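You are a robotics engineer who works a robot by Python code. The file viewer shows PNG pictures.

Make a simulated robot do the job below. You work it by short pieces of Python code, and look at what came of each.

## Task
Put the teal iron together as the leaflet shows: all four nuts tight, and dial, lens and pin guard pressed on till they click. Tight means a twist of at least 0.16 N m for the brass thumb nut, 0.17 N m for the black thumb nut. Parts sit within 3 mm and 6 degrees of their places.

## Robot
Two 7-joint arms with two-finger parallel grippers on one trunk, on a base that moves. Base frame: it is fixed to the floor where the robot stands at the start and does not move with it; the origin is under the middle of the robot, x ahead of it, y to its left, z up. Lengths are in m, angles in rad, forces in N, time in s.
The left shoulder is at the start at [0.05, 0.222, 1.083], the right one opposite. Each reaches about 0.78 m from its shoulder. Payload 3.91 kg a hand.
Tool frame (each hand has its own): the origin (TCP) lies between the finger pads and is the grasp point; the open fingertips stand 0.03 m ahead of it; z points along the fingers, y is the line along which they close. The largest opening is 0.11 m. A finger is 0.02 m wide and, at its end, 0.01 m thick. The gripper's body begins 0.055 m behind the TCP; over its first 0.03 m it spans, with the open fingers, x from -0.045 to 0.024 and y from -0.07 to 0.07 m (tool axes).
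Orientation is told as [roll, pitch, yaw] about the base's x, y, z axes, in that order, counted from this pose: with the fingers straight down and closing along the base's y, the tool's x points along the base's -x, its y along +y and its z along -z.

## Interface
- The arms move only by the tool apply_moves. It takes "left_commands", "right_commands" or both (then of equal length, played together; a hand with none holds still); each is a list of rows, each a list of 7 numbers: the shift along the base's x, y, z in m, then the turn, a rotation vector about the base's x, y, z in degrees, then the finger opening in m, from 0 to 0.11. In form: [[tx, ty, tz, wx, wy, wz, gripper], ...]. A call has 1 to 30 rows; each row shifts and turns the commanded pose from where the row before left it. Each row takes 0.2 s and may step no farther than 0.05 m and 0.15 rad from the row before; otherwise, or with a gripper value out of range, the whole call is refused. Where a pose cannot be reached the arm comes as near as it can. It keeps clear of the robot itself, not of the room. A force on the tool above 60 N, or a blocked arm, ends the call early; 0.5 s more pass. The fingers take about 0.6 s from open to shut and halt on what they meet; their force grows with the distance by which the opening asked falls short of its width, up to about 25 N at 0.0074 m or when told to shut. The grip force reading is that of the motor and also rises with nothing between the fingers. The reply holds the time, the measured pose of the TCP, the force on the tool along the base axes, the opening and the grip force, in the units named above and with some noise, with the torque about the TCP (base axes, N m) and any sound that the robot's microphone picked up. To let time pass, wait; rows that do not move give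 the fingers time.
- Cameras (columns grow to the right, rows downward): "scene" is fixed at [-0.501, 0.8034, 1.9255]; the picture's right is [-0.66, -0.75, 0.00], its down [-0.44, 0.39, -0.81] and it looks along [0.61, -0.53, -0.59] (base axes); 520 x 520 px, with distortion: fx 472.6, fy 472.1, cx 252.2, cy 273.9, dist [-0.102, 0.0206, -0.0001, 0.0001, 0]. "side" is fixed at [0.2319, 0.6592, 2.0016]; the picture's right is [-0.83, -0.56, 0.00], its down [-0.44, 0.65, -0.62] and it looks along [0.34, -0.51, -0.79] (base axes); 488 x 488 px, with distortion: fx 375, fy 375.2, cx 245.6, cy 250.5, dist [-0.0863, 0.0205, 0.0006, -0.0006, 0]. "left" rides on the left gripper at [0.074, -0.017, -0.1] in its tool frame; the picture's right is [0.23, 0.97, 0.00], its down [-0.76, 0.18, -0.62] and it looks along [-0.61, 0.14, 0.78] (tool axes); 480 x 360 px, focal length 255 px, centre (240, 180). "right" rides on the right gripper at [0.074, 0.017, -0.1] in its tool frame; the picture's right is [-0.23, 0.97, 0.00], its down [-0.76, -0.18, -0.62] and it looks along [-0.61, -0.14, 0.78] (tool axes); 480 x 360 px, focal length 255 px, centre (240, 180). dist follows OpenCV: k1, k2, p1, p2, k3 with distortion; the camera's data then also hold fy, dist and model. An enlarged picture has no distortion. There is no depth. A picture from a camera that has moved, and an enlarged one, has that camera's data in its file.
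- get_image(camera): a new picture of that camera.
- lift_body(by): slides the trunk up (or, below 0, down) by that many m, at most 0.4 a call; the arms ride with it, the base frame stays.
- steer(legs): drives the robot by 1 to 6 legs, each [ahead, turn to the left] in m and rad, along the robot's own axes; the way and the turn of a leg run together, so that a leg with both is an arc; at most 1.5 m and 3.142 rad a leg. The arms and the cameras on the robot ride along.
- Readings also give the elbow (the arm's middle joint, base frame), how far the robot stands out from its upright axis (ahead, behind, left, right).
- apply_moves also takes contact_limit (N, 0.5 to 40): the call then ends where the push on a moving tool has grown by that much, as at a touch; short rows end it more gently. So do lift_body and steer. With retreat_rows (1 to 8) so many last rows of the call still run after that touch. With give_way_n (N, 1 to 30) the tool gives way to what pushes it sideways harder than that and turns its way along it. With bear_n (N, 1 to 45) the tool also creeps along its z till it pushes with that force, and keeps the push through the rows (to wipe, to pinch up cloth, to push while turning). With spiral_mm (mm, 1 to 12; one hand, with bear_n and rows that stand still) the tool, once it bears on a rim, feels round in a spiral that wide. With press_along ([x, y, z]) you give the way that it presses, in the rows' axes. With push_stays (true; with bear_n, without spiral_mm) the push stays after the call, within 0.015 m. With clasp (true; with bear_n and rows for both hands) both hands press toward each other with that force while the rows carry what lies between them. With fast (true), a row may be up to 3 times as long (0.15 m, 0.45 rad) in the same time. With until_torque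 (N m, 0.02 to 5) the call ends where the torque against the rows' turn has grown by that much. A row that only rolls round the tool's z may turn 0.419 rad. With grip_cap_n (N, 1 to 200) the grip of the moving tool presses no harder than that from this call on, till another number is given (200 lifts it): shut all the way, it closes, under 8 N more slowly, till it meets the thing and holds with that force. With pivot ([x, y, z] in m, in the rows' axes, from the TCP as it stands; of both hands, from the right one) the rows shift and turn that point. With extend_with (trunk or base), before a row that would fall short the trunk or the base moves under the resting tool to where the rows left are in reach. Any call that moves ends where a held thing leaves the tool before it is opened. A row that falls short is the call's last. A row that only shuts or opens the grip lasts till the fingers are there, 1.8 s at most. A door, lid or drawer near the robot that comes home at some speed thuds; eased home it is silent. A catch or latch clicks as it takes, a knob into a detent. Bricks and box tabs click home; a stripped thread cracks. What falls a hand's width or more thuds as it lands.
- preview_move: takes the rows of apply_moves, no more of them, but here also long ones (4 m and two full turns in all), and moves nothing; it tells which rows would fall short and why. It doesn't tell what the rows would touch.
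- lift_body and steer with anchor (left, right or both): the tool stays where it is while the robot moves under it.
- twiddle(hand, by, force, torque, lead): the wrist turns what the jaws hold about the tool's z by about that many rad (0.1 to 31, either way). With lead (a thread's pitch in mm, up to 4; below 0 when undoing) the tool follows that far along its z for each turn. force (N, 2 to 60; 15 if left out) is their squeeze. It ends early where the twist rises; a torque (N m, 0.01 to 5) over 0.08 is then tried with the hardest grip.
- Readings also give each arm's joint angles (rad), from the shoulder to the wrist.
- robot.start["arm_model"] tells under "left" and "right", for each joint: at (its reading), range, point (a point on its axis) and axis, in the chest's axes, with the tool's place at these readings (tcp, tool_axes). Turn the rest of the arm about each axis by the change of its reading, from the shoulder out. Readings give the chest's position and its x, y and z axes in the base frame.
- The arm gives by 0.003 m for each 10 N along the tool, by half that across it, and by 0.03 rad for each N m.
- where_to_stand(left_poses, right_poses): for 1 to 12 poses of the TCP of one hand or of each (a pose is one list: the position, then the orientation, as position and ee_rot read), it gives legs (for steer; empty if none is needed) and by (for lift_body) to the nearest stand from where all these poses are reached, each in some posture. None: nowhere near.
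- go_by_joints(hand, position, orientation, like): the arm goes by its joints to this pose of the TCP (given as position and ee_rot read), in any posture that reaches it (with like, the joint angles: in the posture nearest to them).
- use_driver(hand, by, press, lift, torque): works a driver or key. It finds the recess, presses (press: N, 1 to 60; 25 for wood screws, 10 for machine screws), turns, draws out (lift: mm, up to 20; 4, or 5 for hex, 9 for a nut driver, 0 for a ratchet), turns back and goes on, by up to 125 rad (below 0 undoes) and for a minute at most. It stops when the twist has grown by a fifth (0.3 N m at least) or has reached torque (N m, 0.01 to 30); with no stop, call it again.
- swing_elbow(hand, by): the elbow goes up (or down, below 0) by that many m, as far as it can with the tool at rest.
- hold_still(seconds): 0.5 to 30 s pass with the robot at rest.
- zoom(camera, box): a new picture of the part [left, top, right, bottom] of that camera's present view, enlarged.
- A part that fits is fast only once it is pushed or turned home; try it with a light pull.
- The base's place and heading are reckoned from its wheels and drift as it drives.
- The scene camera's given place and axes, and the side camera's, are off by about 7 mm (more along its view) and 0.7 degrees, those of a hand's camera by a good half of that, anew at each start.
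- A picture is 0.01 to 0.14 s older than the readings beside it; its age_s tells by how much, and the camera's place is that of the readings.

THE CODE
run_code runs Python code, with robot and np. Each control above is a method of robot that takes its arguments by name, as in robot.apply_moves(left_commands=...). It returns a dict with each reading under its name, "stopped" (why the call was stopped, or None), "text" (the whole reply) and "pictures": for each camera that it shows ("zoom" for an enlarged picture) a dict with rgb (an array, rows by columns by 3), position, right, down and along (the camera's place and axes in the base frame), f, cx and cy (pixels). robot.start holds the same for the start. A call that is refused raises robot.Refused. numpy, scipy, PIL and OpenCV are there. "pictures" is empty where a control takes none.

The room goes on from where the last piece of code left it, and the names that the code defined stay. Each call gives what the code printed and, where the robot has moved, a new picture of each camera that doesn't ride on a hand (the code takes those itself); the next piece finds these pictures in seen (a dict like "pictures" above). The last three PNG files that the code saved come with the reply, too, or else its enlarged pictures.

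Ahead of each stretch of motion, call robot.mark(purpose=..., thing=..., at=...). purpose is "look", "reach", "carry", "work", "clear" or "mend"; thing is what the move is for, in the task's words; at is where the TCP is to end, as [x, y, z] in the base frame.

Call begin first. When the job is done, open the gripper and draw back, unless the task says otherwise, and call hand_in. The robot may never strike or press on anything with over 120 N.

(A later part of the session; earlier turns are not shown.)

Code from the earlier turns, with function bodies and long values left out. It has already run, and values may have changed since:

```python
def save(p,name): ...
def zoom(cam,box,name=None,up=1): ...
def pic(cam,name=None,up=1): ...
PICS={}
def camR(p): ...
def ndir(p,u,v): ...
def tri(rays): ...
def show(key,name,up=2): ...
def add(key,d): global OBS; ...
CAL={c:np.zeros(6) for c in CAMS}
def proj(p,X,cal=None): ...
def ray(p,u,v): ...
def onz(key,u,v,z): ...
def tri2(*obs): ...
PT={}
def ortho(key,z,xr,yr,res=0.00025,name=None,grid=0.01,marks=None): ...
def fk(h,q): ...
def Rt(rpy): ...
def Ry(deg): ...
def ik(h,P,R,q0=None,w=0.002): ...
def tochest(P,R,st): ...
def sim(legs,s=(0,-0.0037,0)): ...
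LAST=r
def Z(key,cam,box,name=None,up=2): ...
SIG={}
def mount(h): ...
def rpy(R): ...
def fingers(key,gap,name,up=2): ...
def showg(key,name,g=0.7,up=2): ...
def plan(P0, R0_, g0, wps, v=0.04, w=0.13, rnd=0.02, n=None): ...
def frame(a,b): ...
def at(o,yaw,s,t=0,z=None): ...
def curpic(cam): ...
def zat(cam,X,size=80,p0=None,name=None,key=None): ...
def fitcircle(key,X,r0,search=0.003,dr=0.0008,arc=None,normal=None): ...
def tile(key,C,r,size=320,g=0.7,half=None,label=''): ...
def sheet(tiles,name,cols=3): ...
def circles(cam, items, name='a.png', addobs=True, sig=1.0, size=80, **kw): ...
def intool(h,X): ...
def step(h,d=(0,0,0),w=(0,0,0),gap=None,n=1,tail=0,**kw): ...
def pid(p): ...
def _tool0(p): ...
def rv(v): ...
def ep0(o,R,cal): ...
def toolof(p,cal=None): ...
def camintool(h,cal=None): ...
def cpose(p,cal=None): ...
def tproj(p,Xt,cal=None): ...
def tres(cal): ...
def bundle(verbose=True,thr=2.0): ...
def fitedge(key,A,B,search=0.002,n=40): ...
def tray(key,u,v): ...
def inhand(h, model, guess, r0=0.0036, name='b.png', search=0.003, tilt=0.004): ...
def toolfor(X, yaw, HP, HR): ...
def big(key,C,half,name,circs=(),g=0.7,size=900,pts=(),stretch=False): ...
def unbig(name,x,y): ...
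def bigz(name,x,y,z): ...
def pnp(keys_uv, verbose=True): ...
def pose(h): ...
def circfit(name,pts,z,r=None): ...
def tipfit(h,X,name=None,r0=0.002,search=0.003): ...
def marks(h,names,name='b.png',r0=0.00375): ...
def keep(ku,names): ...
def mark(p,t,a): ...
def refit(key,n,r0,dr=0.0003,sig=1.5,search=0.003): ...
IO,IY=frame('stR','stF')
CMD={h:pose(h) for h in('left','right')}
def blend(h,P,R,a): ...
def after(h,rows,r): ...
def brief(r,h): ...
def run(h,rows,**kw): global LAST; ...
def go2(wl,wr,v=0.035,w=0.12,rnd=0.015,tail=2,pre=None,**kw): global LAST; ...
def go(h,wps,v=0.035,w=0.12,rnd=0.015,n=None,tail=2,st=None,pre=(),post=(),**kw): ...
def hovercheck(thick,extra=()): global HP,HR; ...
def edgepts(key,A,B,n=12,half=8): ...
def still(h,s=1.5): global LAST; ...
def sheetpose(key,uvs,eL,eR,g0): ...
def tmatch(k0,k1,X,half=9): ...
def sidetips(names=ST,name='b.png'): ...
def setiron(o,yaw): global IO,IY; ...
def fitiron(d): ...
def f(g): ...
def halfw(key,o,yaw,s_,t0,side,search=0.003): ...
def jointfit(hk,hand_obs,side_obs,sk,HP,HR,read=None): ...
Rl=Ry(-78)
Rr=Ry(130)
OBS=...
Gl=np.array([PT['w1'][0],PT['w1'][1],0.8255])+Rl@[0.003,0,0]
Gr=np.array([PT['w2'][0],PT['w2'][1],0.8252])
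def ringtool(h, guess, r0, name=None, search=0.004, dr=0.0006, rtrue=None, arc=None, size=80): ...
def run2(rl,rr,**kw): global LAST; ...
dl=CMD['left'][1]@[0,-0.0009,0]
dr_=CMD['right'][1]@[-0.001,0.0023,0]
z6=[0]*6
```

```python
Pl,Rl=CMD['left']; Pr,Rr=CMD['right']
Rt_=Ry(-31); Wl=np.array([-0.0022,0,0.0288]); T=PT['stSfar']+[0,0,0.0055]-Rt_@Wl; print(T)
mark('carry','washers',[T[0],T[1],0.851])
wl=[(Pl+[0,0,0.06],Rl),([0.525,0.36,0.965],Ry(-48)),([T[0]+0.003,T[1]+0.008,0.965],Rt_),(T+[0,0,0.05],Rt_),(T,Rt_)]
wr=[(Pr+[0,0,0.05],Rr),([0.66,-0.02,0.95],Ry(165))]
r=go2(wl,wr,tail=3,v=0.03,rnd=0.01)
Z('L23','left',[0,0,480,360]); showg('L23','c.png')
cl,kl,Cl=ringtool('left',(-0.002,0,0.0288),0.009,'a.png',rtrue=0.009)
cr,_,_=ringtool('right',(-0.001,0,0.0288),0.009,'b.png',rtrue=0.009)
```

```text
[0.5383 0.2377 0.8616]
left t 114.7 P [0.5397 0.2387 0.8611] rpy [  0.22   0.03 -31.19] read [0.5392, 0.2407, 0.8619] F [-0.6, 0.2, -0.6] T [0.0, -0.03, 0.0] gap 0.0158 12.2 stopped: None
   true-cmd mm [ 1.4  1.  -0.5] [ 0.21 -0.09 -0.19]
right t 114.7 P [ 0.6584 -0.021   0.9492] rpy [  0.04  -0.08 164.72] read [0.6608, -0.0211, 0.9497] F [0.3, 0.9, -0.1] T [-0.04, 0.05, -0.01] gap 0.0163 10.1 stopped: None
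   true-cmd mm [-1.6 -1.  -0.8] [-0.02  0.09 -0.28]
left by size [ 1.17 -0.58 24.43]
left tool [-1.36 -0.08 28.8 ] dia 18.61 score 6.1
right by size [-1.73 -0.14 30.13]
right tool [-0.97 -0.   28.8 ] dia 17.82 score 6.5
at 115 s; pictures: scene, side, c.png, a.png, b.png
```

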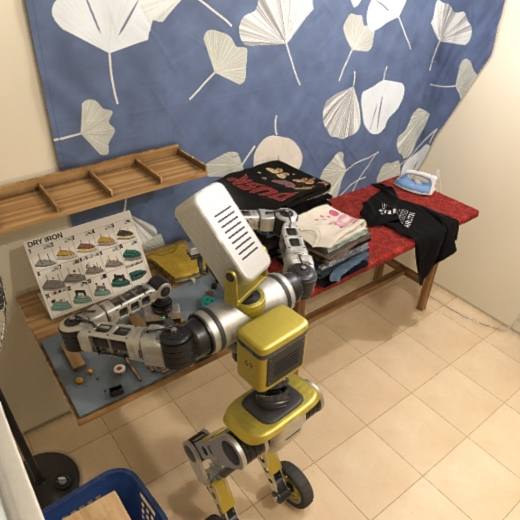

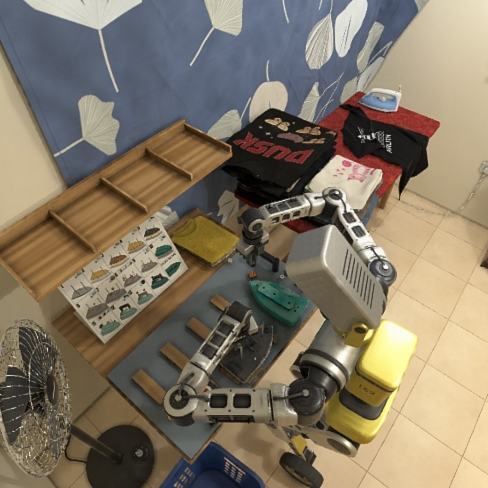

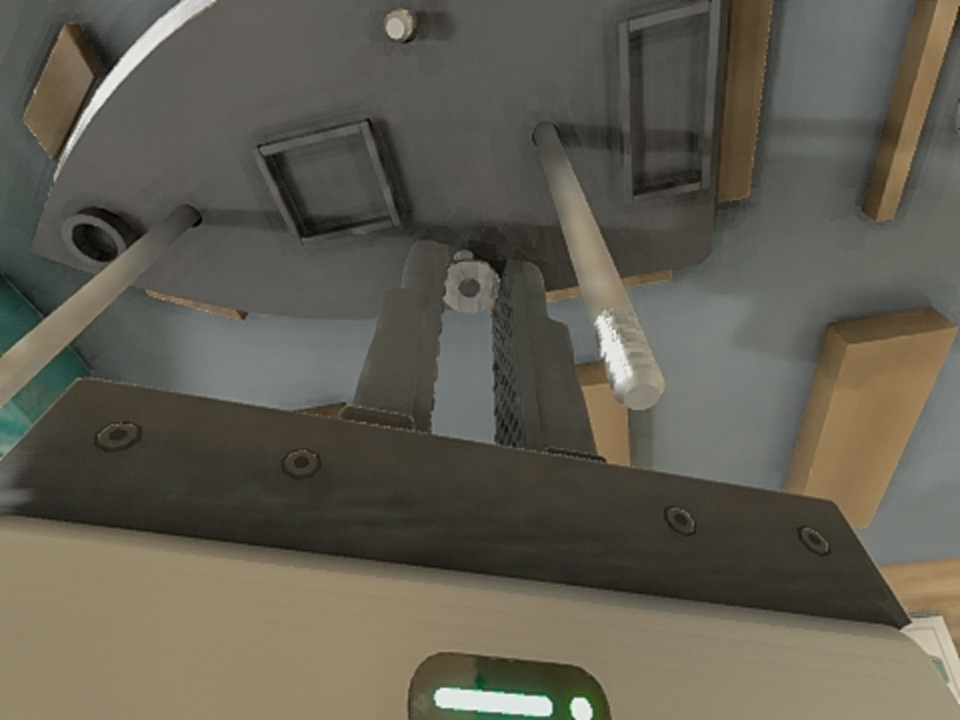

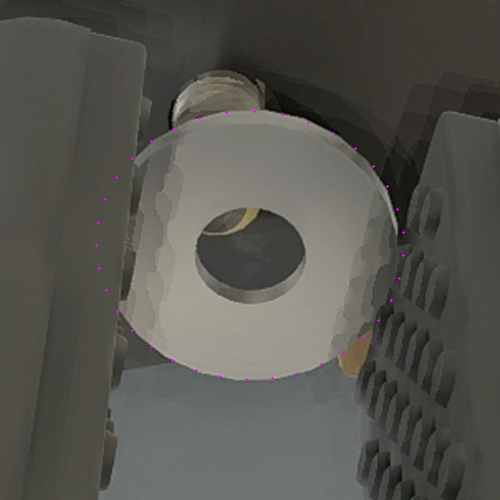

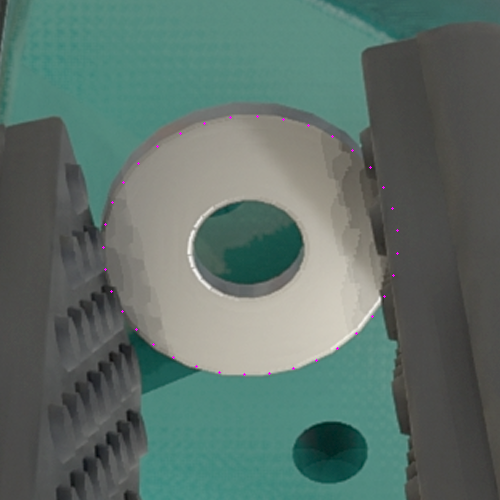

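```python
def bigtool(name,x,y,z):
    key,u,v=unbig(name,x,y); o,d=tray(key,u,v); return o+d*(z-o[2])/d[2]
Wl=bigtool('a.png',250,255.5,0.0288); Wr=bigtool('b.png',248,249,0.0288); print(Wl*1000,Wr*1000)
k,u,v=unbig('a.png',215,204)
ku=[tipfit('left',PT['stSnear'],'b.png'),tipfit('left',PT['stR'],'c.png'),(k,u,v,PT['stSfar'],4.0)]
P,R=pnp(ku); print(P,rpy(R),'washer-stud',(P+R@Wl-PT['stSfar'])*1000,'true-cmd',(P-CMD['left'][0])*1000)
big(kl,Cl,0.008,'a.png',[(PT['stSfar'],0.002),(P+R@Wl,0.0033)],size=600,stretch=True)
```

```text
[-1.7351  0.0025 28.8   ] [-0.8719 -0.1077 28.8   ]
tip [0.474  0.2423 0.8273] r 1.98 score 8.8
tip [0.5099 0.2701 0.9233] r 1.99 score 5.2
pose offset [ 0.48  0.48 -0.14  0.52 -0.04 -0.35] res [ 0.3  0.  -0.1  0.   0.1 -0.2]
[0.5401 0.2391 0.861 ] [  0.2475   0.0459 -31.2093] washer-stud [1.5121 1.7982 4.8854] true-cmd [ 1.5209  1.2018 -0.4948]
at 115 s; pictures: b.png, c.png, a.png
```

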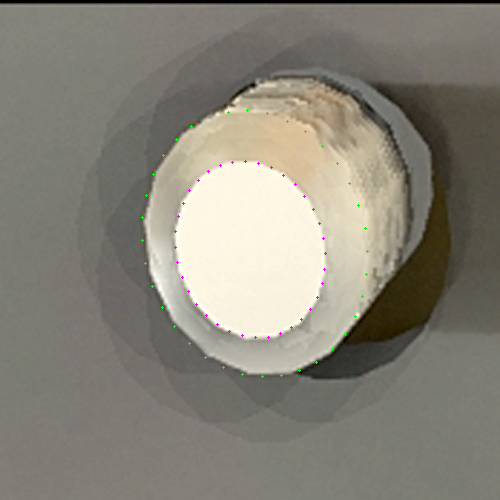

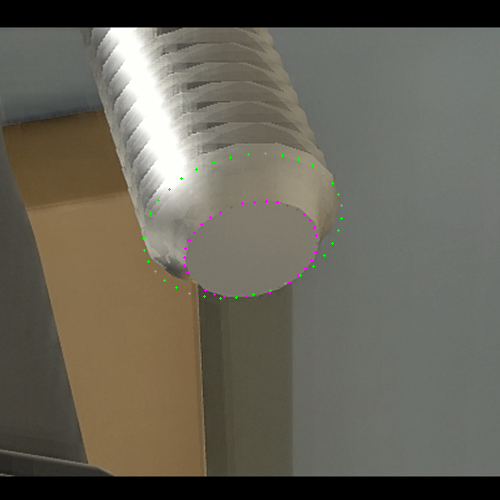

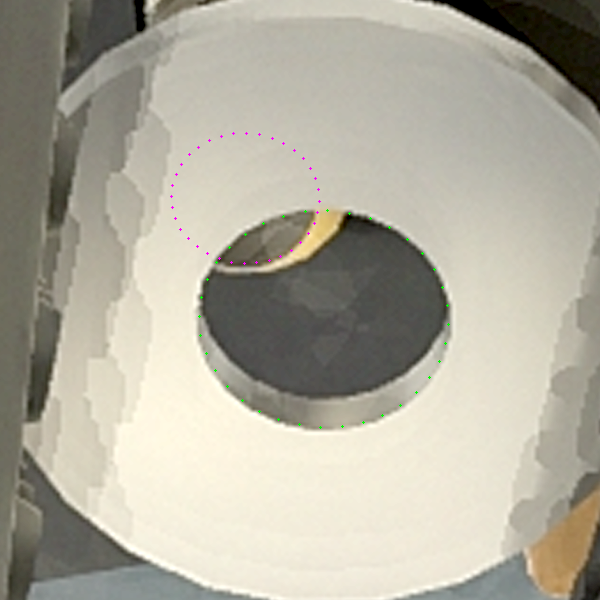

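```python
gw=0.006
r=run('left',[[-0.0010,-0.0012,-0.0005,0,0,0,gw],[-0.0004,-0.0005,-0.001,0,0,0,gw],z6+[gw],z6+[gw]])
def seat(h,W,target,others,name='a.png',rh=0.0033):
    P,R=pnp([tipfit(h,PT[n]) for n in others]); e=(P+R@W-PT[target]); print('held - stud mm',np.round(e*1000,2),rpy(R))
    k=zat(h,P+R@W); big(k,P+R@W,0.008,name,[(PT[target],0.002),(P+R@W,rh)],size=600,stretch=True); return P,R,e
P,R,e=seat('left',Wl,'stSfar',['stSnear','stR'])
```

```text
left t 115.6 P [0.5382 0.2379 0.8592] rpy [  0.31   0.08 -31.23] read [0.5372, 0.2374, 0.8597] F [0.2, 0.1, 0.1] T [0.0, -0.02, 0.03] gap 0.0158 12.1 stopped: None
   true-cmd mm [ 0.9  1.7 -0.8] [ 0.26 -0.07 -0.18]
tip [0.4747 0.2433 0.8273] r 1.97 score 8.1
tip [0.5102 0.2708 0.9233] r 1.98 score 5.0
pose offset [-0.2  -0.28  0.23 -0.5   0.15  0.32] res [-0.3  0.   0.1 -0. ]
held - stud mm [-0.67  0.29  3.32] [  0.283    0.0718 -31.2129]
at 116 s; pictures: scene, side, a.png
```

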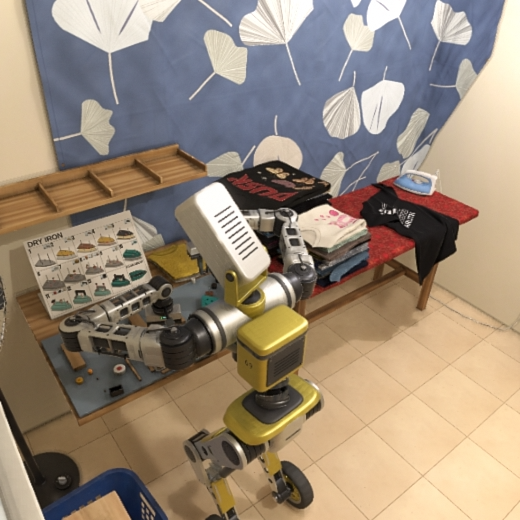

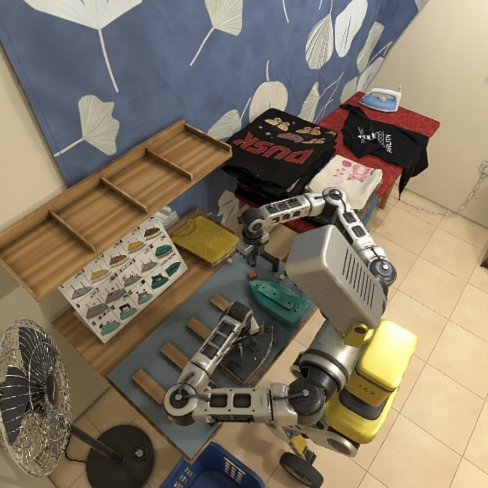

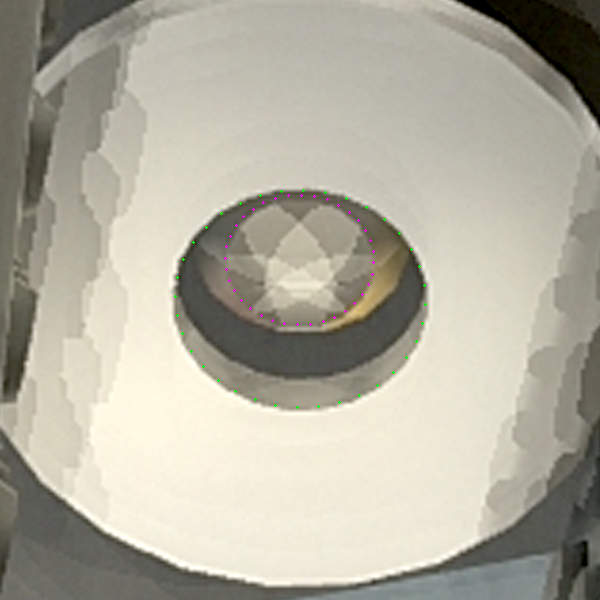

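```python
r=run('left',[[0.00055,-0.00025,-0.0007,0,0,0,gw],[0,0,-0.0015,0,0,0,gw],[0,0,-0.002,0,0,0,gw],[0,0,-0.002,0,0,0,gw],[0,0,-0.002,0,0,0,gw],z6+[gw]],contact_limit=4)
P,R=pose('left'); k=zat('left',P+R@Wl); big(k,P+R@Wl,0.016,'a.png',size=600,stretch=True)
```

```text
left t 117.1 P [0.537  0.2361 0.8511] rpy [  0.23   0.12 -31.28] read [0.5373, 0.2365, 0.8508] F [-0.8, 0.7, 0.3] T [0.01, -0.01, -0.03] gap 0.0158 12.2 stopped: None
   true-cmd mm [-1.  -0.2 -0.5] [ 0.15  0.02 -0.18]
at 117 s; pictures: scene, side, a.png
```

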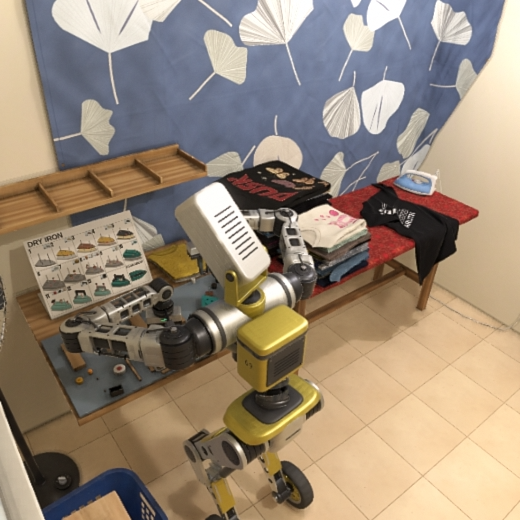

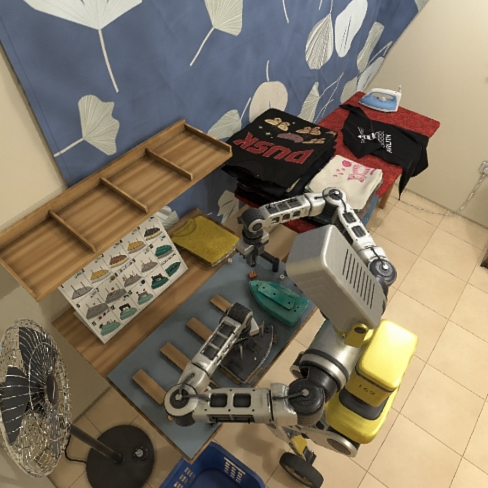

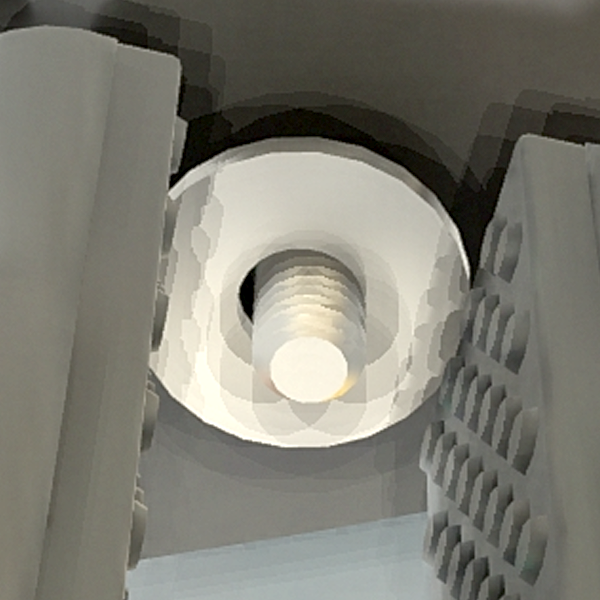

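```python
print('riser corner',onz('L21',755,407,0.808),onz('L21',832,346,0.808),'lamp',onz('L21',703,393,0.808))
P,R=CMD['left']; mark('clear','first washer',P+[0,0,0.11])
r=run('left',[z6+[0.027],z6+[0.027]])
k=zat('left',P+R@Wl); big(k,P+R@Wl,0.02,'a.png',size=500,stretch=True)
Rn=Ry(-20); Gn=np.array([PT['nut1'][0],PT['nut1'][1],0.856])
Rt_=Ry(200); T=PT['stSnear']+[0,0,0.0052]-Rt_@Wr; print(T)
mark('carry','second washer',[T[0],T[1],0.851])
P,R=CMD['left']
wl=[(P+[0,0,0.11],R,0.034),([0.565,0.37,0.965],Ry(-25)),(Gn+[0,-0.015,0.06],Rn),(Gn,Rn)]
wr=[([0.60,0.06,0.975],Ry(180)),([T[0]+0.004,T[1]-0.012,0.972],Rt_),([T[0],T[1],0.95],Rt_),(T+[0,0,0.03],Rt_),(T,Rt_)]
r=go2(wl,wr,tail=3,v=0.03,rnd=0.01,pre={'right':[z6+[gw]]*3})
Z('R5','right',[0,0,480,360]); showg('R5','b.png'); Z('L24','left',[0,0,480,360]); showg('L24','c.png')
```

```text
riser corner [0.6239 0.4978 0.808 ] [0.6266 0.5343 0.808 ] lamp [0.5991 0.4947 0.808 ]
left t 117.9 P [0.5371 0.2363 0.8514] rpy [  0.22   0.14 -31.28] read [0.5374, 0.2367, 0.8511] F [0.0, 0.2, 2.1] T [-0.01, 0.01, -0.03] gap 0.0266 0.0 stopped: None
   true-cmd mm [-0.7  0.  -0.1] [ 0.11  0.04 -0.14]
[0.4753 0.2431 0.8613]
left t 122.6 P [0.5882 0.537  0.8564] rpy [ -0.53  -0.22 -20.03] read [0.5873, 0.5379, 0.8542] F [-1.5, 0.3, -0.1] T [-0.03, -0.05, 0.02] gap 0.0338 0.0 stopped: None
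   true-cmd mm [-2.3  1.   0.4] [-0.57 -0.03 -0.03]
right t 122.6 P [0.4751 0.2415 0.8642] rpy [  -0.08    0.15 -160.1 ] read [0.475, 0.2421, 0.8631] F [0.6, -0.1, 0.0] T [0.02, -0.02, -0.01] gap 0.0163 11.0 stopped: None
   true-cmd mm [-0.3 -1.6  2.9] [ 0.13 -0.11 -0.1 ]
at 123 s; pictures: scene, side, a.png, b.png, c.png
```

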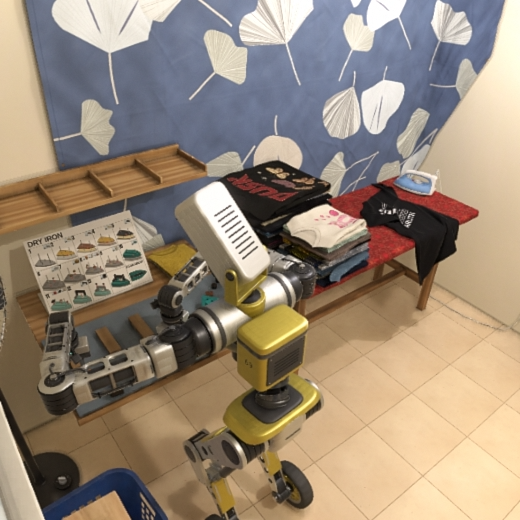

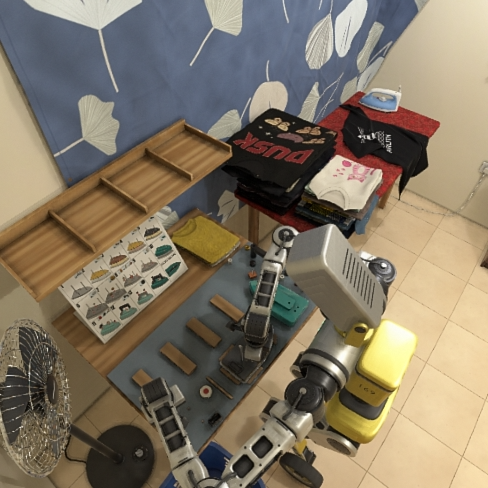

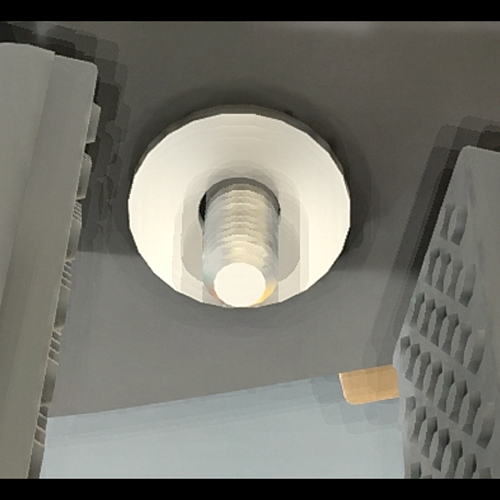

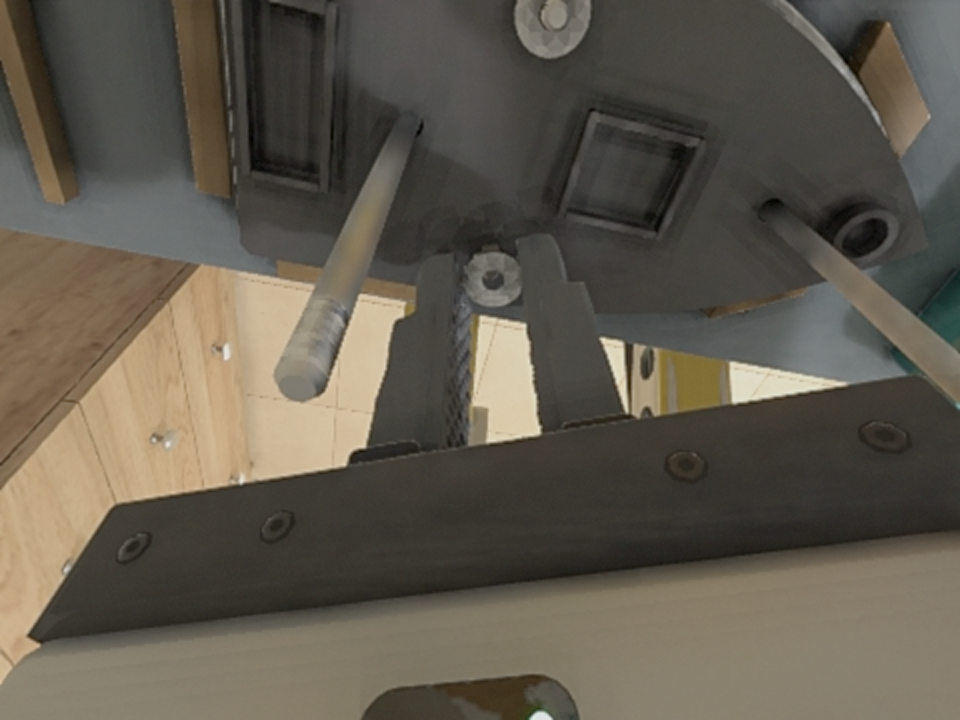

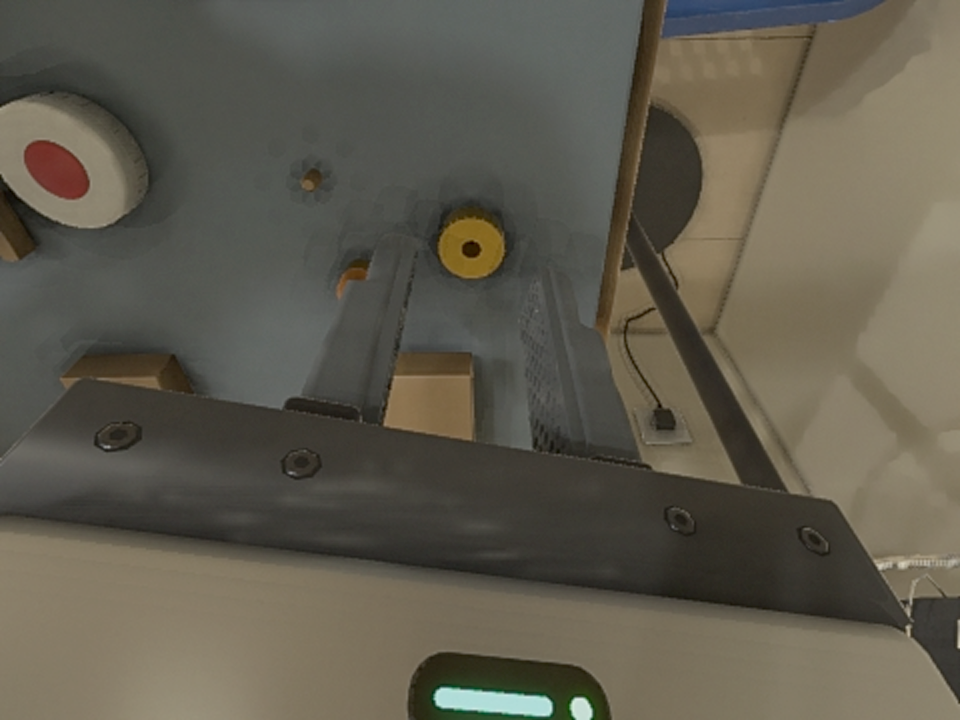

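```python
cr,kr,Cr=ringtool('right',Wr,0.0034,'b.png',search=0.001,dr=0.0002)
P,R,e=seat('right',Wr,'stSnear',['stSfar','stR'])
print('true-cmd',(P-CMD['right'][0])*1000)
cn,kn,Cn=ringtool('left',intool('left',PT['nut1']),0.011,'c.png',rtrue=0.011)
print(Cn,PT['nut1'])
```

```text
right tool [-0.91 -0.12 28.8 ] dia 6.75 score 8.7
tip [0.5386 0.235  0.8273] r 1.98 score 6.2
tip [0.5078 0.27   0.9233] r 2.08 score 7.2
pose offset [ 1.42  1.08 -1.2   1.79 -0.03  1.15] res [-0.9 -0.5  0.3 -0. ]
held - stud mm [ 1.22 -0.38  6.93] [  -0.1778    0.1869 -160.0296]
true-cmd [ 1.2242 -0.1022  0.9971]
left by size [-1.37  0.04 53.36]
left tool [-1.13 -0.01 52.87] dia 21.93 score 8.7
[0.5893 0.5361 0.8036] [0.5904 0.5361 0.8036]
at 123 s; pictures: b.png, a.png, c.png
```

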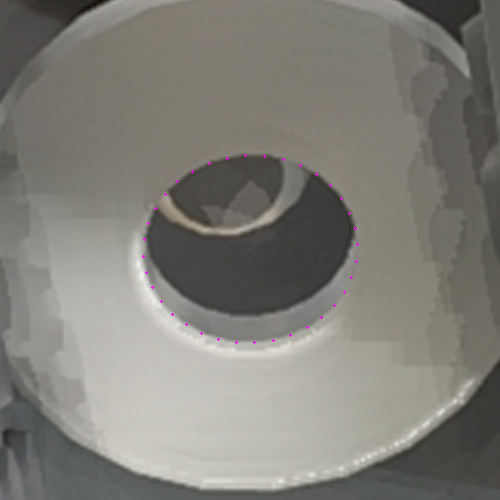

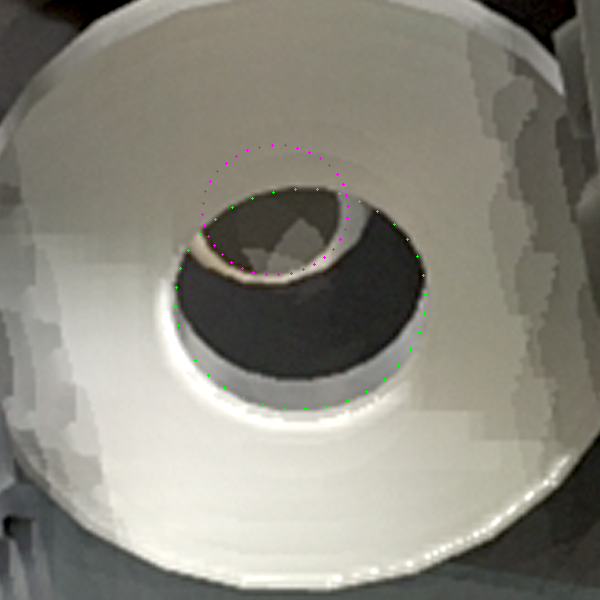

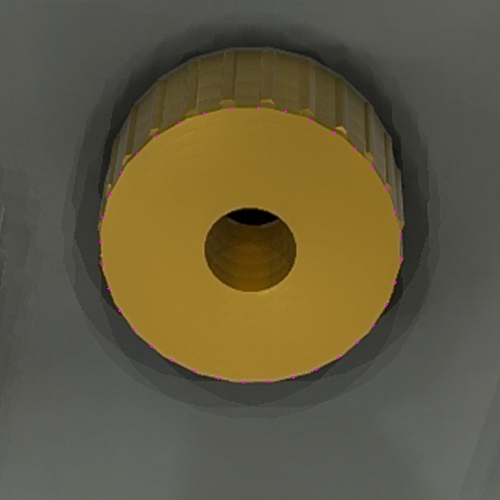

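```python
dl=CMD['left'][1]@[-0.0008,0,0]; gl=0.034
rl=[[dl[0],dl[1],-0.005,0,0,0,gl],[0,0,-0.010,0,0,0,gl],[0,0,-0.010,0,0,0,gl],[0,0,-0.005,0,0,0,gl],z6+[gl],z6+[gl]]
rr=[[-0.0007,0.0002,-0.001,0,0,0,gw],[-0.0003,0.0001,-0.0012,0,0,0,gw],[0,0,-0.001,0,0,0,gw],z6+[gw],z6+[gw],z6+[gw]]
r=run2(rl,rr)
P,R,e=seat('right',Wr,'stSnear',['stSfar','stR'])
cn,kn,Cn=ringtool('left',(0,0,0.023),0.011,'c.png',rtrue=0.011)
```

```text
left t 123.9 P [0.5912 0.5361 0.8253] rpy [ -0.42  -0.17 -20.1 ] read [0.5906, 0.5365, 0.8246] F [0.3, 0.7, -0.7] T [-0.02, 0.02, 0.0] gap 0.0338 0.0 stopped: None
   true-cmd mm [ 0.6  0.1 -0.8] [-0.31 -0.01 -0.09]
right t 123.9 P [0.4754 0.2435 0.8591] rpy [  -0.08    0.14 -160.07] read [0.4774, 0.2436, 0.8594] F [-0.2, 0.4, -0.5] T [-0.02, 0.0, 0.01] gap 0.0163 10.7 stopped: None
   true-cmd mm [1.2 0.5 0.3] [ 0.09 -0.07 -0.05]
tip [0.538  0.2364 0.8273] r 1.97 score 6.2
tip [0.508  0.2709 0.9233] r 2.00 score 8.0
pose offset [ 1.96 -0.09 -0.42  1.6  -0.89  0.77] res [-0.5 -0.8  0.3  0.1]
held - stud mm [2.17 0.4  2.62] [  -0.1502    0.217  -160.0259]
left by size [ 1.16 -0.66 22.39]
left tool [ 0.8  -0.59 23.  ] dia 22.11 score 8.2
at 124 s; pictures: scene, side, a.png, c.png
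```

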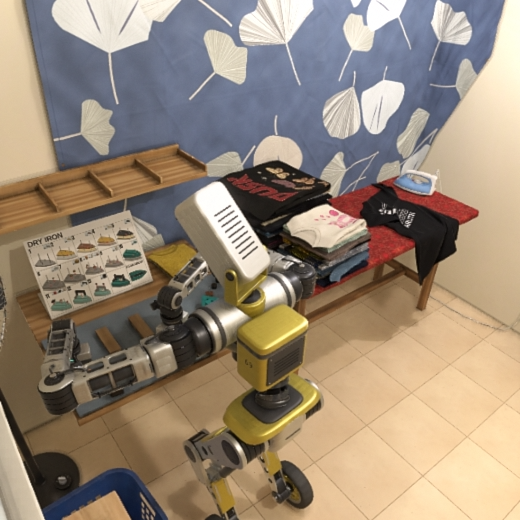

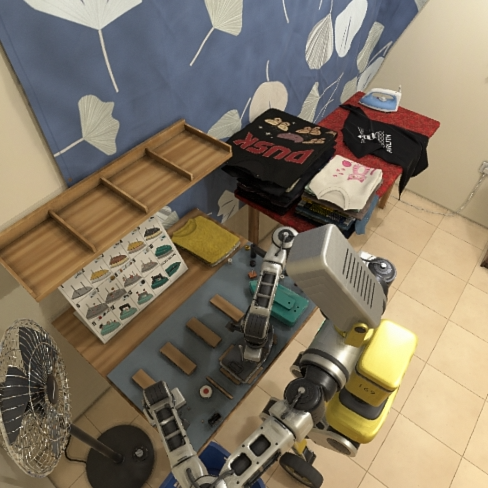

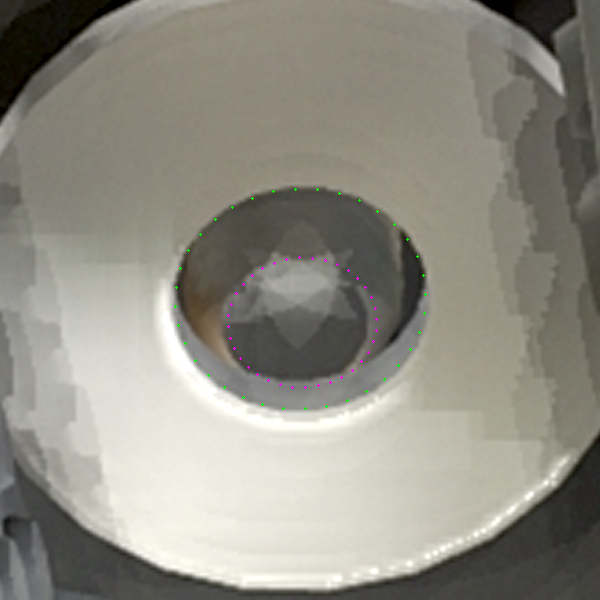

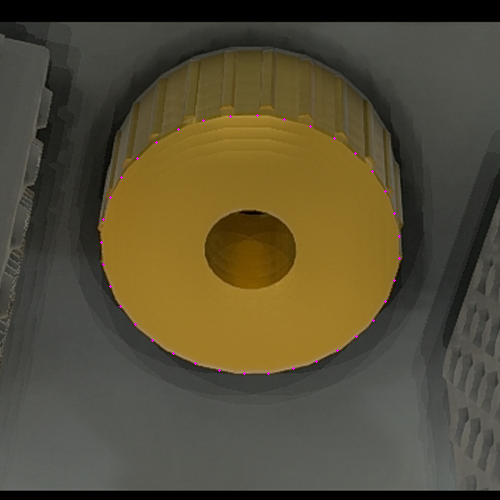

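```python
dl=CMD['left'][1]@[0.001,-0.0006,0]
r=run2([[dl[0],dl[1],0,0,0,0,gl],z6+[gl],z6+[gl],z6+[gl]],[[-0.0013,-0.0002,0,0,0,0,gw],[-0.0008,-0.0001,0,0,0,0,gw],z6+[gw],z6+[gw]])
P,R,e=seat('right',Wr,'stSnear',['stSfar','stR'])
cn,kn,Cn=ringtool('left',(0,0,0.0225),0.011,None,rtrue=0.011)
```

```text
left t 124.8 P [0.5903 0.5362 0.8245] rpy [ -0.36  -0.16 -20.15] read [0.5897, 0.5365, 0.8244] F [-0.3, -0.1, -0.5] T [0.02, -0.04, 0.05] gap 0.0338 0.1 stopped: None
   true-cmd mm [ 0.7  0.3 -1.4] [-0.17 -0.02 -0.12]
right t 124.8 P [0.472  0.245  0.8586] rpy [  -0.23    0.13 -160.09] read [0.4742, 0.2438, 0.8587] F [-0.2, -0.2, 0.1] T [-0.03, -0.04, 0.01] gap 0.0163 10.3 stopped: None
   true-cmd mm [-0.5  2.2 -0.3] [ 0.2  -0.   -0.05]
tip [0.5375 0.2375 0.8273] r 1.98 score 5.2
tip [0.5071 0.272  0.9233] r 2.04 score 7.7
pose offset [ 2.5  -1.12 -0.74  1.11 -0.55  0.08] res [-0.1 -0.7  0.2  0. ]
held - stud mm [-0.83  0.99  1.76] [  -0.275     0.1852 -160.0849]
left by size [-0.34 -0.13 22.46]
left tool [-0.37 -0.13 22.5 ] dia 22.01 score 8.5
at 125 s; pictures: scene, side, a.png
```

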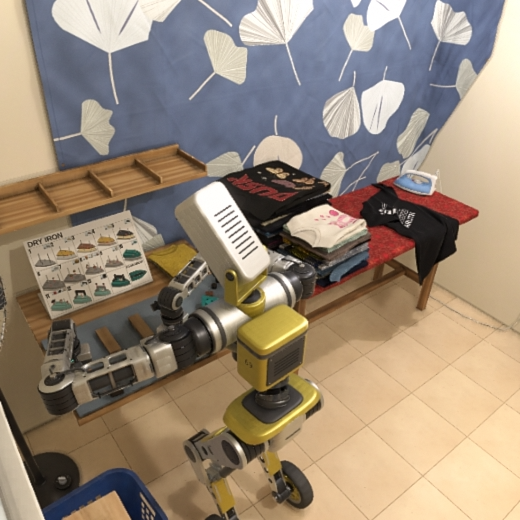

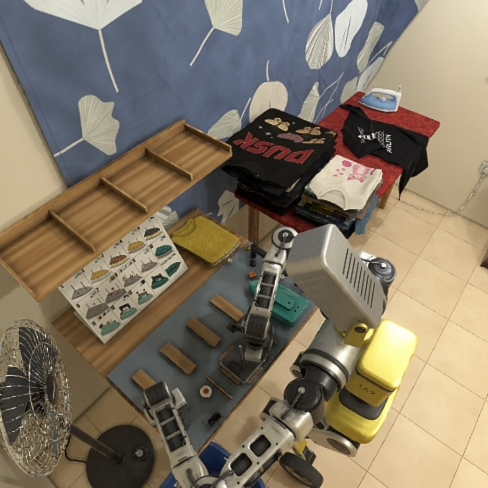

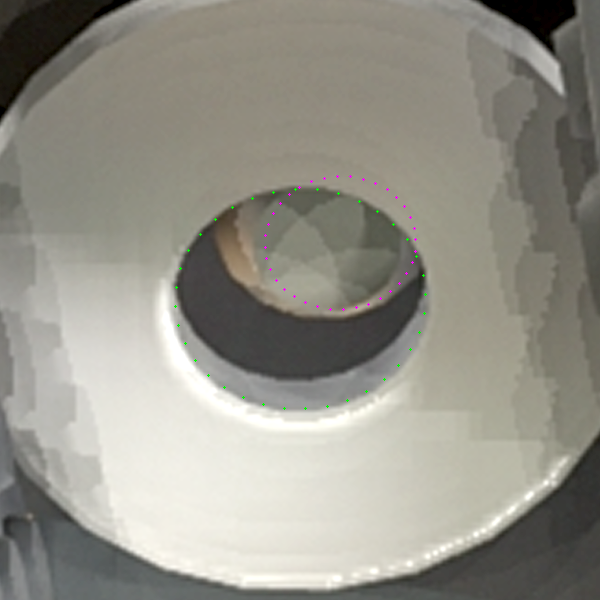

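```python
r=run('right',[[0.0005,-0.0006,0,0,0,0,gw],z6+[gw],[0,0,-0.001,0,0,0,gw],[0,0,-0.0015,0,0,0,gw],[0,0,-0.002,0,0,0,gw],[0,0,-0.002,0,0,0,gw],z6+[gw]],contact_limit=4)
P,R=pose('right'); k=zat('right',P+R@Wr); big(k,P+R@Wr,0.016,'a.png',size=600,stretch=True)
```

```text
right t 126.4 P [0.4717 0.2424 0.8512] rpy [  -0.18    0.1  -160.13] read [0.4726, 0.2416, 0.8505] F [1.0, 0.6, -0.4] T [0.04, -0.02, 0.0] gap 0.0163 9.9 stopped: None
   true-cmd mm [-1.1 -0.4 -1.1] [ 0.1   0.01 -0.08]
at 126 s; pictures: scene, side, a.png
```

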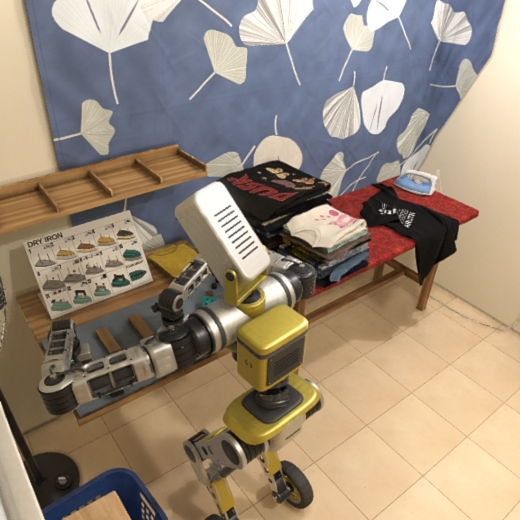

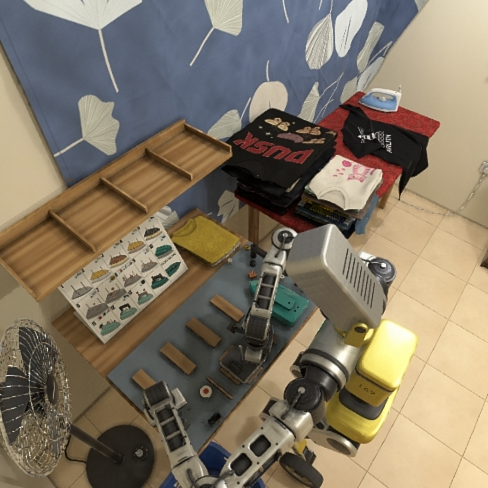

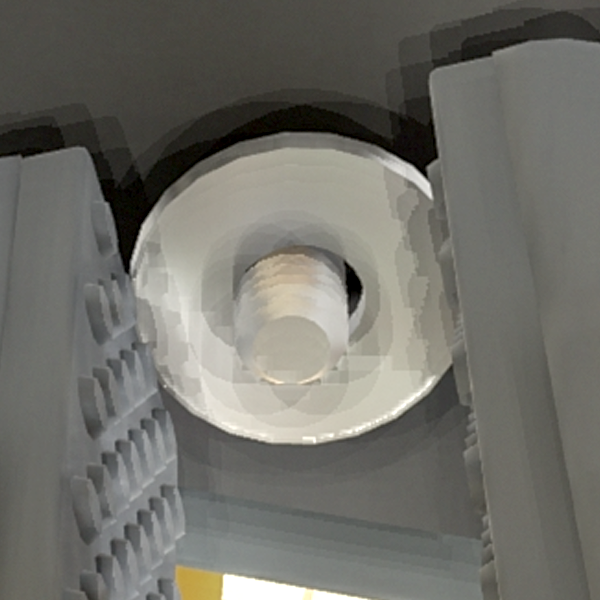

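```python
P,R=CMD['right']; mark('clear','second washer',P+[0,0,0.11])
r=run('right',[z6+[0.027],z6+[0.027]])
mark('reach','first brass thumb nut',CMD['left'][0])
r=run('left',[z6+[0.0],z6+[0.0]],grip_cap_n=200)
ku=[tipfit('right',PT[n],'%s.png'%c,search=0.004) for n,c in(('stSnear','a'),('stR','b'))]
keep(ku,['stSnear2','stR2'])
# earlier right views of the tips
for k in [k for k in PICS if k.startswith('z') and PICS[k]['cam']=='right' and int(k[1:])>118]:
    p=PICS[k]
    for n in('stSfar','stR'):
        u,v=proj(p,PT[n])[0]
        if abs(u-240)<60 and (abs(v-180)<60 or (n=='stSfar' and 0<v<180)) and k not in [o[0] for o in OBS]:
            C,r_,s=fitcircle(k,PT[n],0.002,search=0.003,dr=0.00012); uv=proj(p,C)[0]; OBS.append((k,n+'2',*uv)); SIG[k]=2.0; print(k,n,np.round((C-PT[n])*1000,1),round(s,1))
bundle()
for n in['nut2','stR2','stSfar2','stSnear2']: print(n,PT[n])
cn,kn,Cn=ringtool('left',(0,0,0.0225),0.0033,'c.png',search=0.0015,dr=0.0003)
```

```text
right t 127.2 P [0.4717 0.2423 0.8511] rpy [  -0.17    0.08 -160.13] read [0.4725, 0.2415, 0.8504] F [-0.3, 0.7, -0.7] T [-0.04, 0.01, -0.01] gap 0.0274 0.1 stopped: None
   true-cmd mm [-0.9 -0.3 -0.9] [ 0.05  0.02 -0.06]
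left t 128.0 P [0.5903 0.5363 0.8245] rpy [ -0.36  -0.16 -20.15] read [0.5898, 0.5365, 0.8244] F [-0.5, 0.4, 0.2] T [0.01, 0.0, -0.03] gap 0.021 25.1 stopped: None
   true-cmd mm [ 0.5  0.4 -1.1] [-0.13 -0.01 -0.09]
tip [0.4708 0.2427 0.8273] r 2.01 score 7.4
tip [0.5063 0.2708 0.9233] r 2.09 score 7.4
z127 stSfar [-0.1 -0.1  0. ] 6.2
z128 stR [-0.  0.  0.] 7.2
z131 stSfar [-0.1 -0.1  0. ] 6.2
z132 stR [0. 0. 0.] 8.0
z135 stSfar [-0.9  2.2  0. ] 5.4
scene [-1.33 -2.32 -1.07  7.41 20.66 -1.49] sd [2.99 2.81 1.48 1.65 1.85 1.54]
side [-0.37  2.72  0.32  7.13  0.21  4.36] sd [2.14 1.98 1.12 1.54 1.71 1.58]
left [ 2.36  0.98 -4.78 -4.18  2.59 -5.2 ] sd [0.22 0.33 0.39 1.53 1.25 1.11]
right [-4.09  1.51 -0.18 -5.44  1.24  4.86] sd [0.22 0.33 0.39 1.64 1.4  1.17]
T0 [-2.0222  3.4526 -1.8673] TP [  9.5644  30.9598   1.2242  23.6609 -63.8248  25.4748  46.4271] tool res 3.2
side [] rms 0.62  []
scene [] rms 0.57  []
left [0.36  0.185 1.222] rms 0.67 [-0.4 -0.2 -0.3 -0.   1.1 -0.3] []
right [ 0.319 -0.071  1.214] rms 0.86 [0.3 0.2 0.3 0.9 0.4 0. ] []
left [0.57  0.319 1.222] rms 0.64 [-0.1 -0.3  0.2 -1.  -0.2  1. ] []
right [0.524 0.062 1.214] rms 0.59 [ 0.3  0.1  0.2 -0.8 -1.7 -0.1] []
left [0.61  0.242 0.985] rms 0.28 [-0.6  0.5  0.4 -0.4  0.2 -0.6] []
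left [0.612 0.248 0.932] rms 0.47 [ 0.3  0.2 -0.5  0.3 -0.6  0. ] []
left [0.611 0.245 0.931] rms 0.10 [-0.3  0.   0.6  0.5  0.2 -0.6] []
left [0.495 0.302 0.932] rms 0.31 [ 0.2  0.   0.1 -0.5 -1.1 -0. ] []
left [0.497 0.307 1.055] rms 0.24 [-0.4 -0.3 -0.2 -0.2  0.8 -1. ] []
left [0.496 0.302 1.047] rms 0.25 [-0.9 -0.2 -0.5  0.7  1.5  0.2] []
left [0.496 0.302 0.933] rms 0.30 [-0.9 -0.7  0.1 -1.1 -2.9 -0.5] []
left [0.597 0.117 0.956] rms 0.28 [-1.1  0.5  0.4  0.2  0.  -0.2] []
right [ 0.616 -0.058  1.09 ] rms 0.51 [ 0.  -0.  -0.2  0.2  0.2 -0.6] []
left [0.632 0.362 0.96 ] rms 0.25 [-0.8  0.3 -0.5  0.2  0.6 -0.1] []
left [0.456 0.579 0.956] rms 0.11 [ 0.   0.6 -0.1  0.3 -0.   0.2] []
right [ 0.789 -0.071  0.971] rms 0.36 [ 0.8 -1.4 -0.9 -0.6 -0.4  0.3] []
right [0.547 0.251 0.952] rms 0.22 [ 1.8  0.4 -0.5 -0.3  0.   0.1] []
right [0.55  0.25  0.965] rms 0.32 [ 0.2  1.3 -0.9  0.6  0.4  0.5] []
right [0.551 0.252 0.96 ] rms 0.20 [ 0.7  0.1 -0.1  0.4 -0.2  0.2] []
right [0.547 0.254 0.959] rms 0.37 [ 2.1 -3.2  0.1 -0.3 -0.3 -0.5] []
nut2 [ 0.7637 -0.15    0.8033]
stR2 [0.5095 0.2709 0.9234]
stSfar2 [0.5394 0.2366 0.8275]
stSnear2 [0.4737 0.2432 0.8275]
left tool [-0.02 -0.07 22.5 ] dia 6.76 score 8.7
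at 128 s; pictures: scene, side, a.png, b.png, c.png
```

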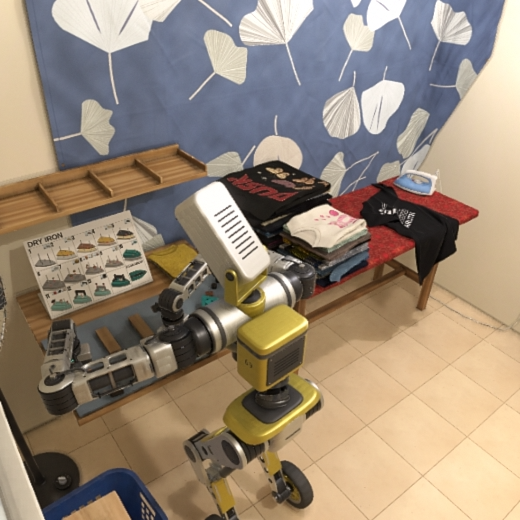

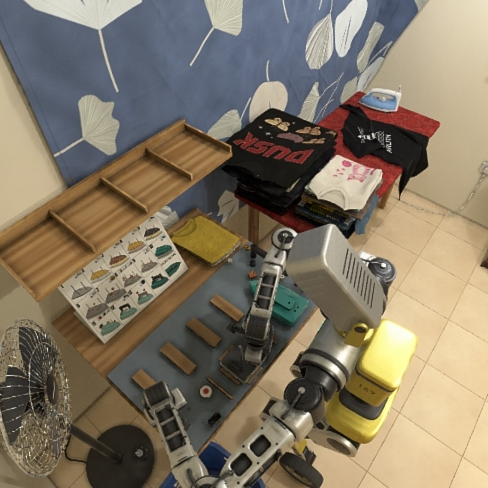

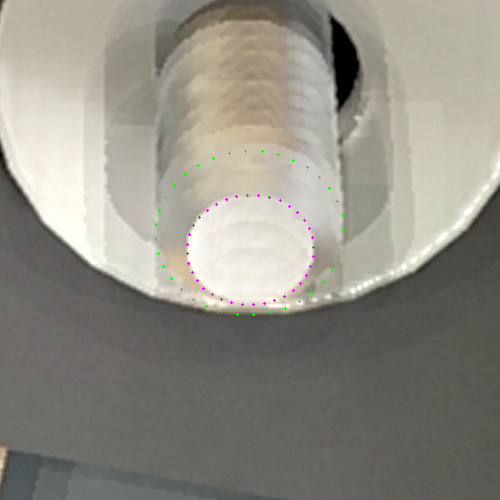

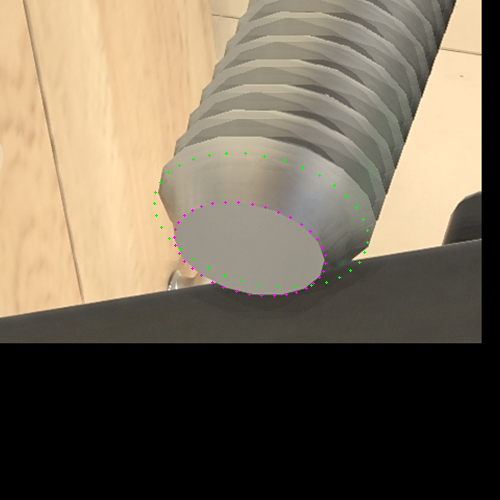

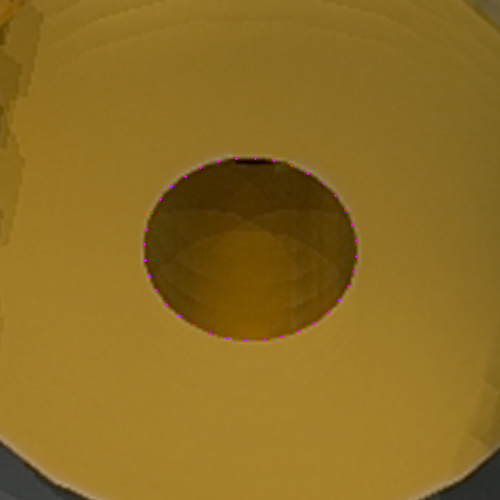

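```python
OBS=[o for o in OBS if not(o[0].startswith('z') and int(o[0][1:])>118 and PICS[o[0]]['cam']=='right')]
bundle(False); print(CAL['left']*1000,CAL['right']*1000,PT['stR2'],PT['stSfar2'],PT['nut2'])
cn,kn,Cn=ringtool('left',(0,0,0.0225),0.0033,None,search=0.0015,dr=0.0003)
NH=0.0115; Nl=cn.copy()
Rt_=Ry(-31); T=PT['stSfar']+[0,0,NH+0.006]-Rt_@Nl; print(T)
Pl,Rl=CMD['left']; Pr,Rr=CMD['right']
Rn=Ry(157); Gn=np.array([PT['nut2'][0],PT['nut2'][1],0.868])
mark('carry','first brass thumb nut',[T[0],T[1],0.86])
wl=[(Pl+[0,0,0.06],Rl),([0.565,0.40,0.97],Ry(-25)),([T[0]+0.002,T[1]+0.010,0.972],Rt_),([T[0],T[1],0.95],Rt_),(T+[0,0,0.012],Rt_)]
wr=[(Pr+[0,0,0.12],Rr,0.034),([0.60,0.06,0.975],Ry(180)),(Gn+[-0.02,0.025,0.075],Rn),(Gn+[0,0,0.04],Rn),(Gn,Rn)]
r=go2(wl,wr,tail=1,v=0.03,rnd=0.01,pre={'left':[z6+[0.0]]*3})
r=go('left',[(T,Rt_)],v=0.005,tail=2)
Z('L25','left',[0,0,480,360]); showg('L25','b.png'); Z('R6','right',[0,0,480,360]); showg('R6','c.png')
cn,kn,Cn=ringtool('left',Nl,0.0034,None,search=0.0015,dr=0.0003); Nl=cn.copy()
P,R,e=seat('left',Nl+[0,0,NH],'stSfar',['stSnear','stR'])
```

```text
[ 2.3577  1.3885 -4.3636 -3.6272  2.9207 -5.4515] [-4.1459  1.9175  0.2416 -5.3456  1.7517  4.7287] [0.5102 0.2707 0.9233] [0.5402 0.2364 0.8273] [ 0.7644 -0.1499  0.8031]
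left tool [-0.43  0.07 22.5 ] dia 6.75 score 8.2
[0.5398 0.2367 0.8673]
left t 133.5 P [0.5397 0.2378 0.8788] rpy [  0.23   0.23 -30.53] read [0.5381, 0.2364, 0.8808] F [-0.3, 0.5, -0.3] T [0.0, -0.03, 0.02] gap 0.021 25.2 stopped: None
   true-cmd mm [-0.   1.1 -0.5] [0.31 0.08 0.47]
right t 133.5 P [ 0.7633 -0.1514  0.8676] rpy [ -0.06  -0.19 157.19] read [0.7651, -0.1515, 0.8684] F [0.0, 0.1, -0.6] T [0.01, -0.01, -0.01] gap 0.0333 0.0 stopped: None
   true-cmd mm [-1.1 -1.5 -0.4] [0.13 0.15 0.19]
left t 134.8 P [0.5403 0.2372 0.8674] rpy [  0.16  -0.24 -31.09] read [0.5386, 0.2373, 0.8656] F [-0.3, -0.7, 0.4] T [0.0, 0.01, 0.0] gap 0.021 25.2 stopped: None
   true-cmd mm [0.5 0.5 0.1] [ 0.01 -0.29 -0.09]
left tool [-0.49  0.08 22.5 ] dia 6.78 score 6.1
tip [0.4758 0.2426 0.8273] r 1.99 score 8.0
tip [0.5077 0.2687 0.9233] r 1.79 score 5.3
pose offset [-1.22  1.25  4.07 -2.26  4.57 -0.12] res [-1.6 -1.   1.   0.8]
held - stud mm [-0.65  1.66 10.13] [ -0.0902  -0.0862 -31.0999]
at 135 s; pictures: scene, side, b.png, c.png, a.png
```

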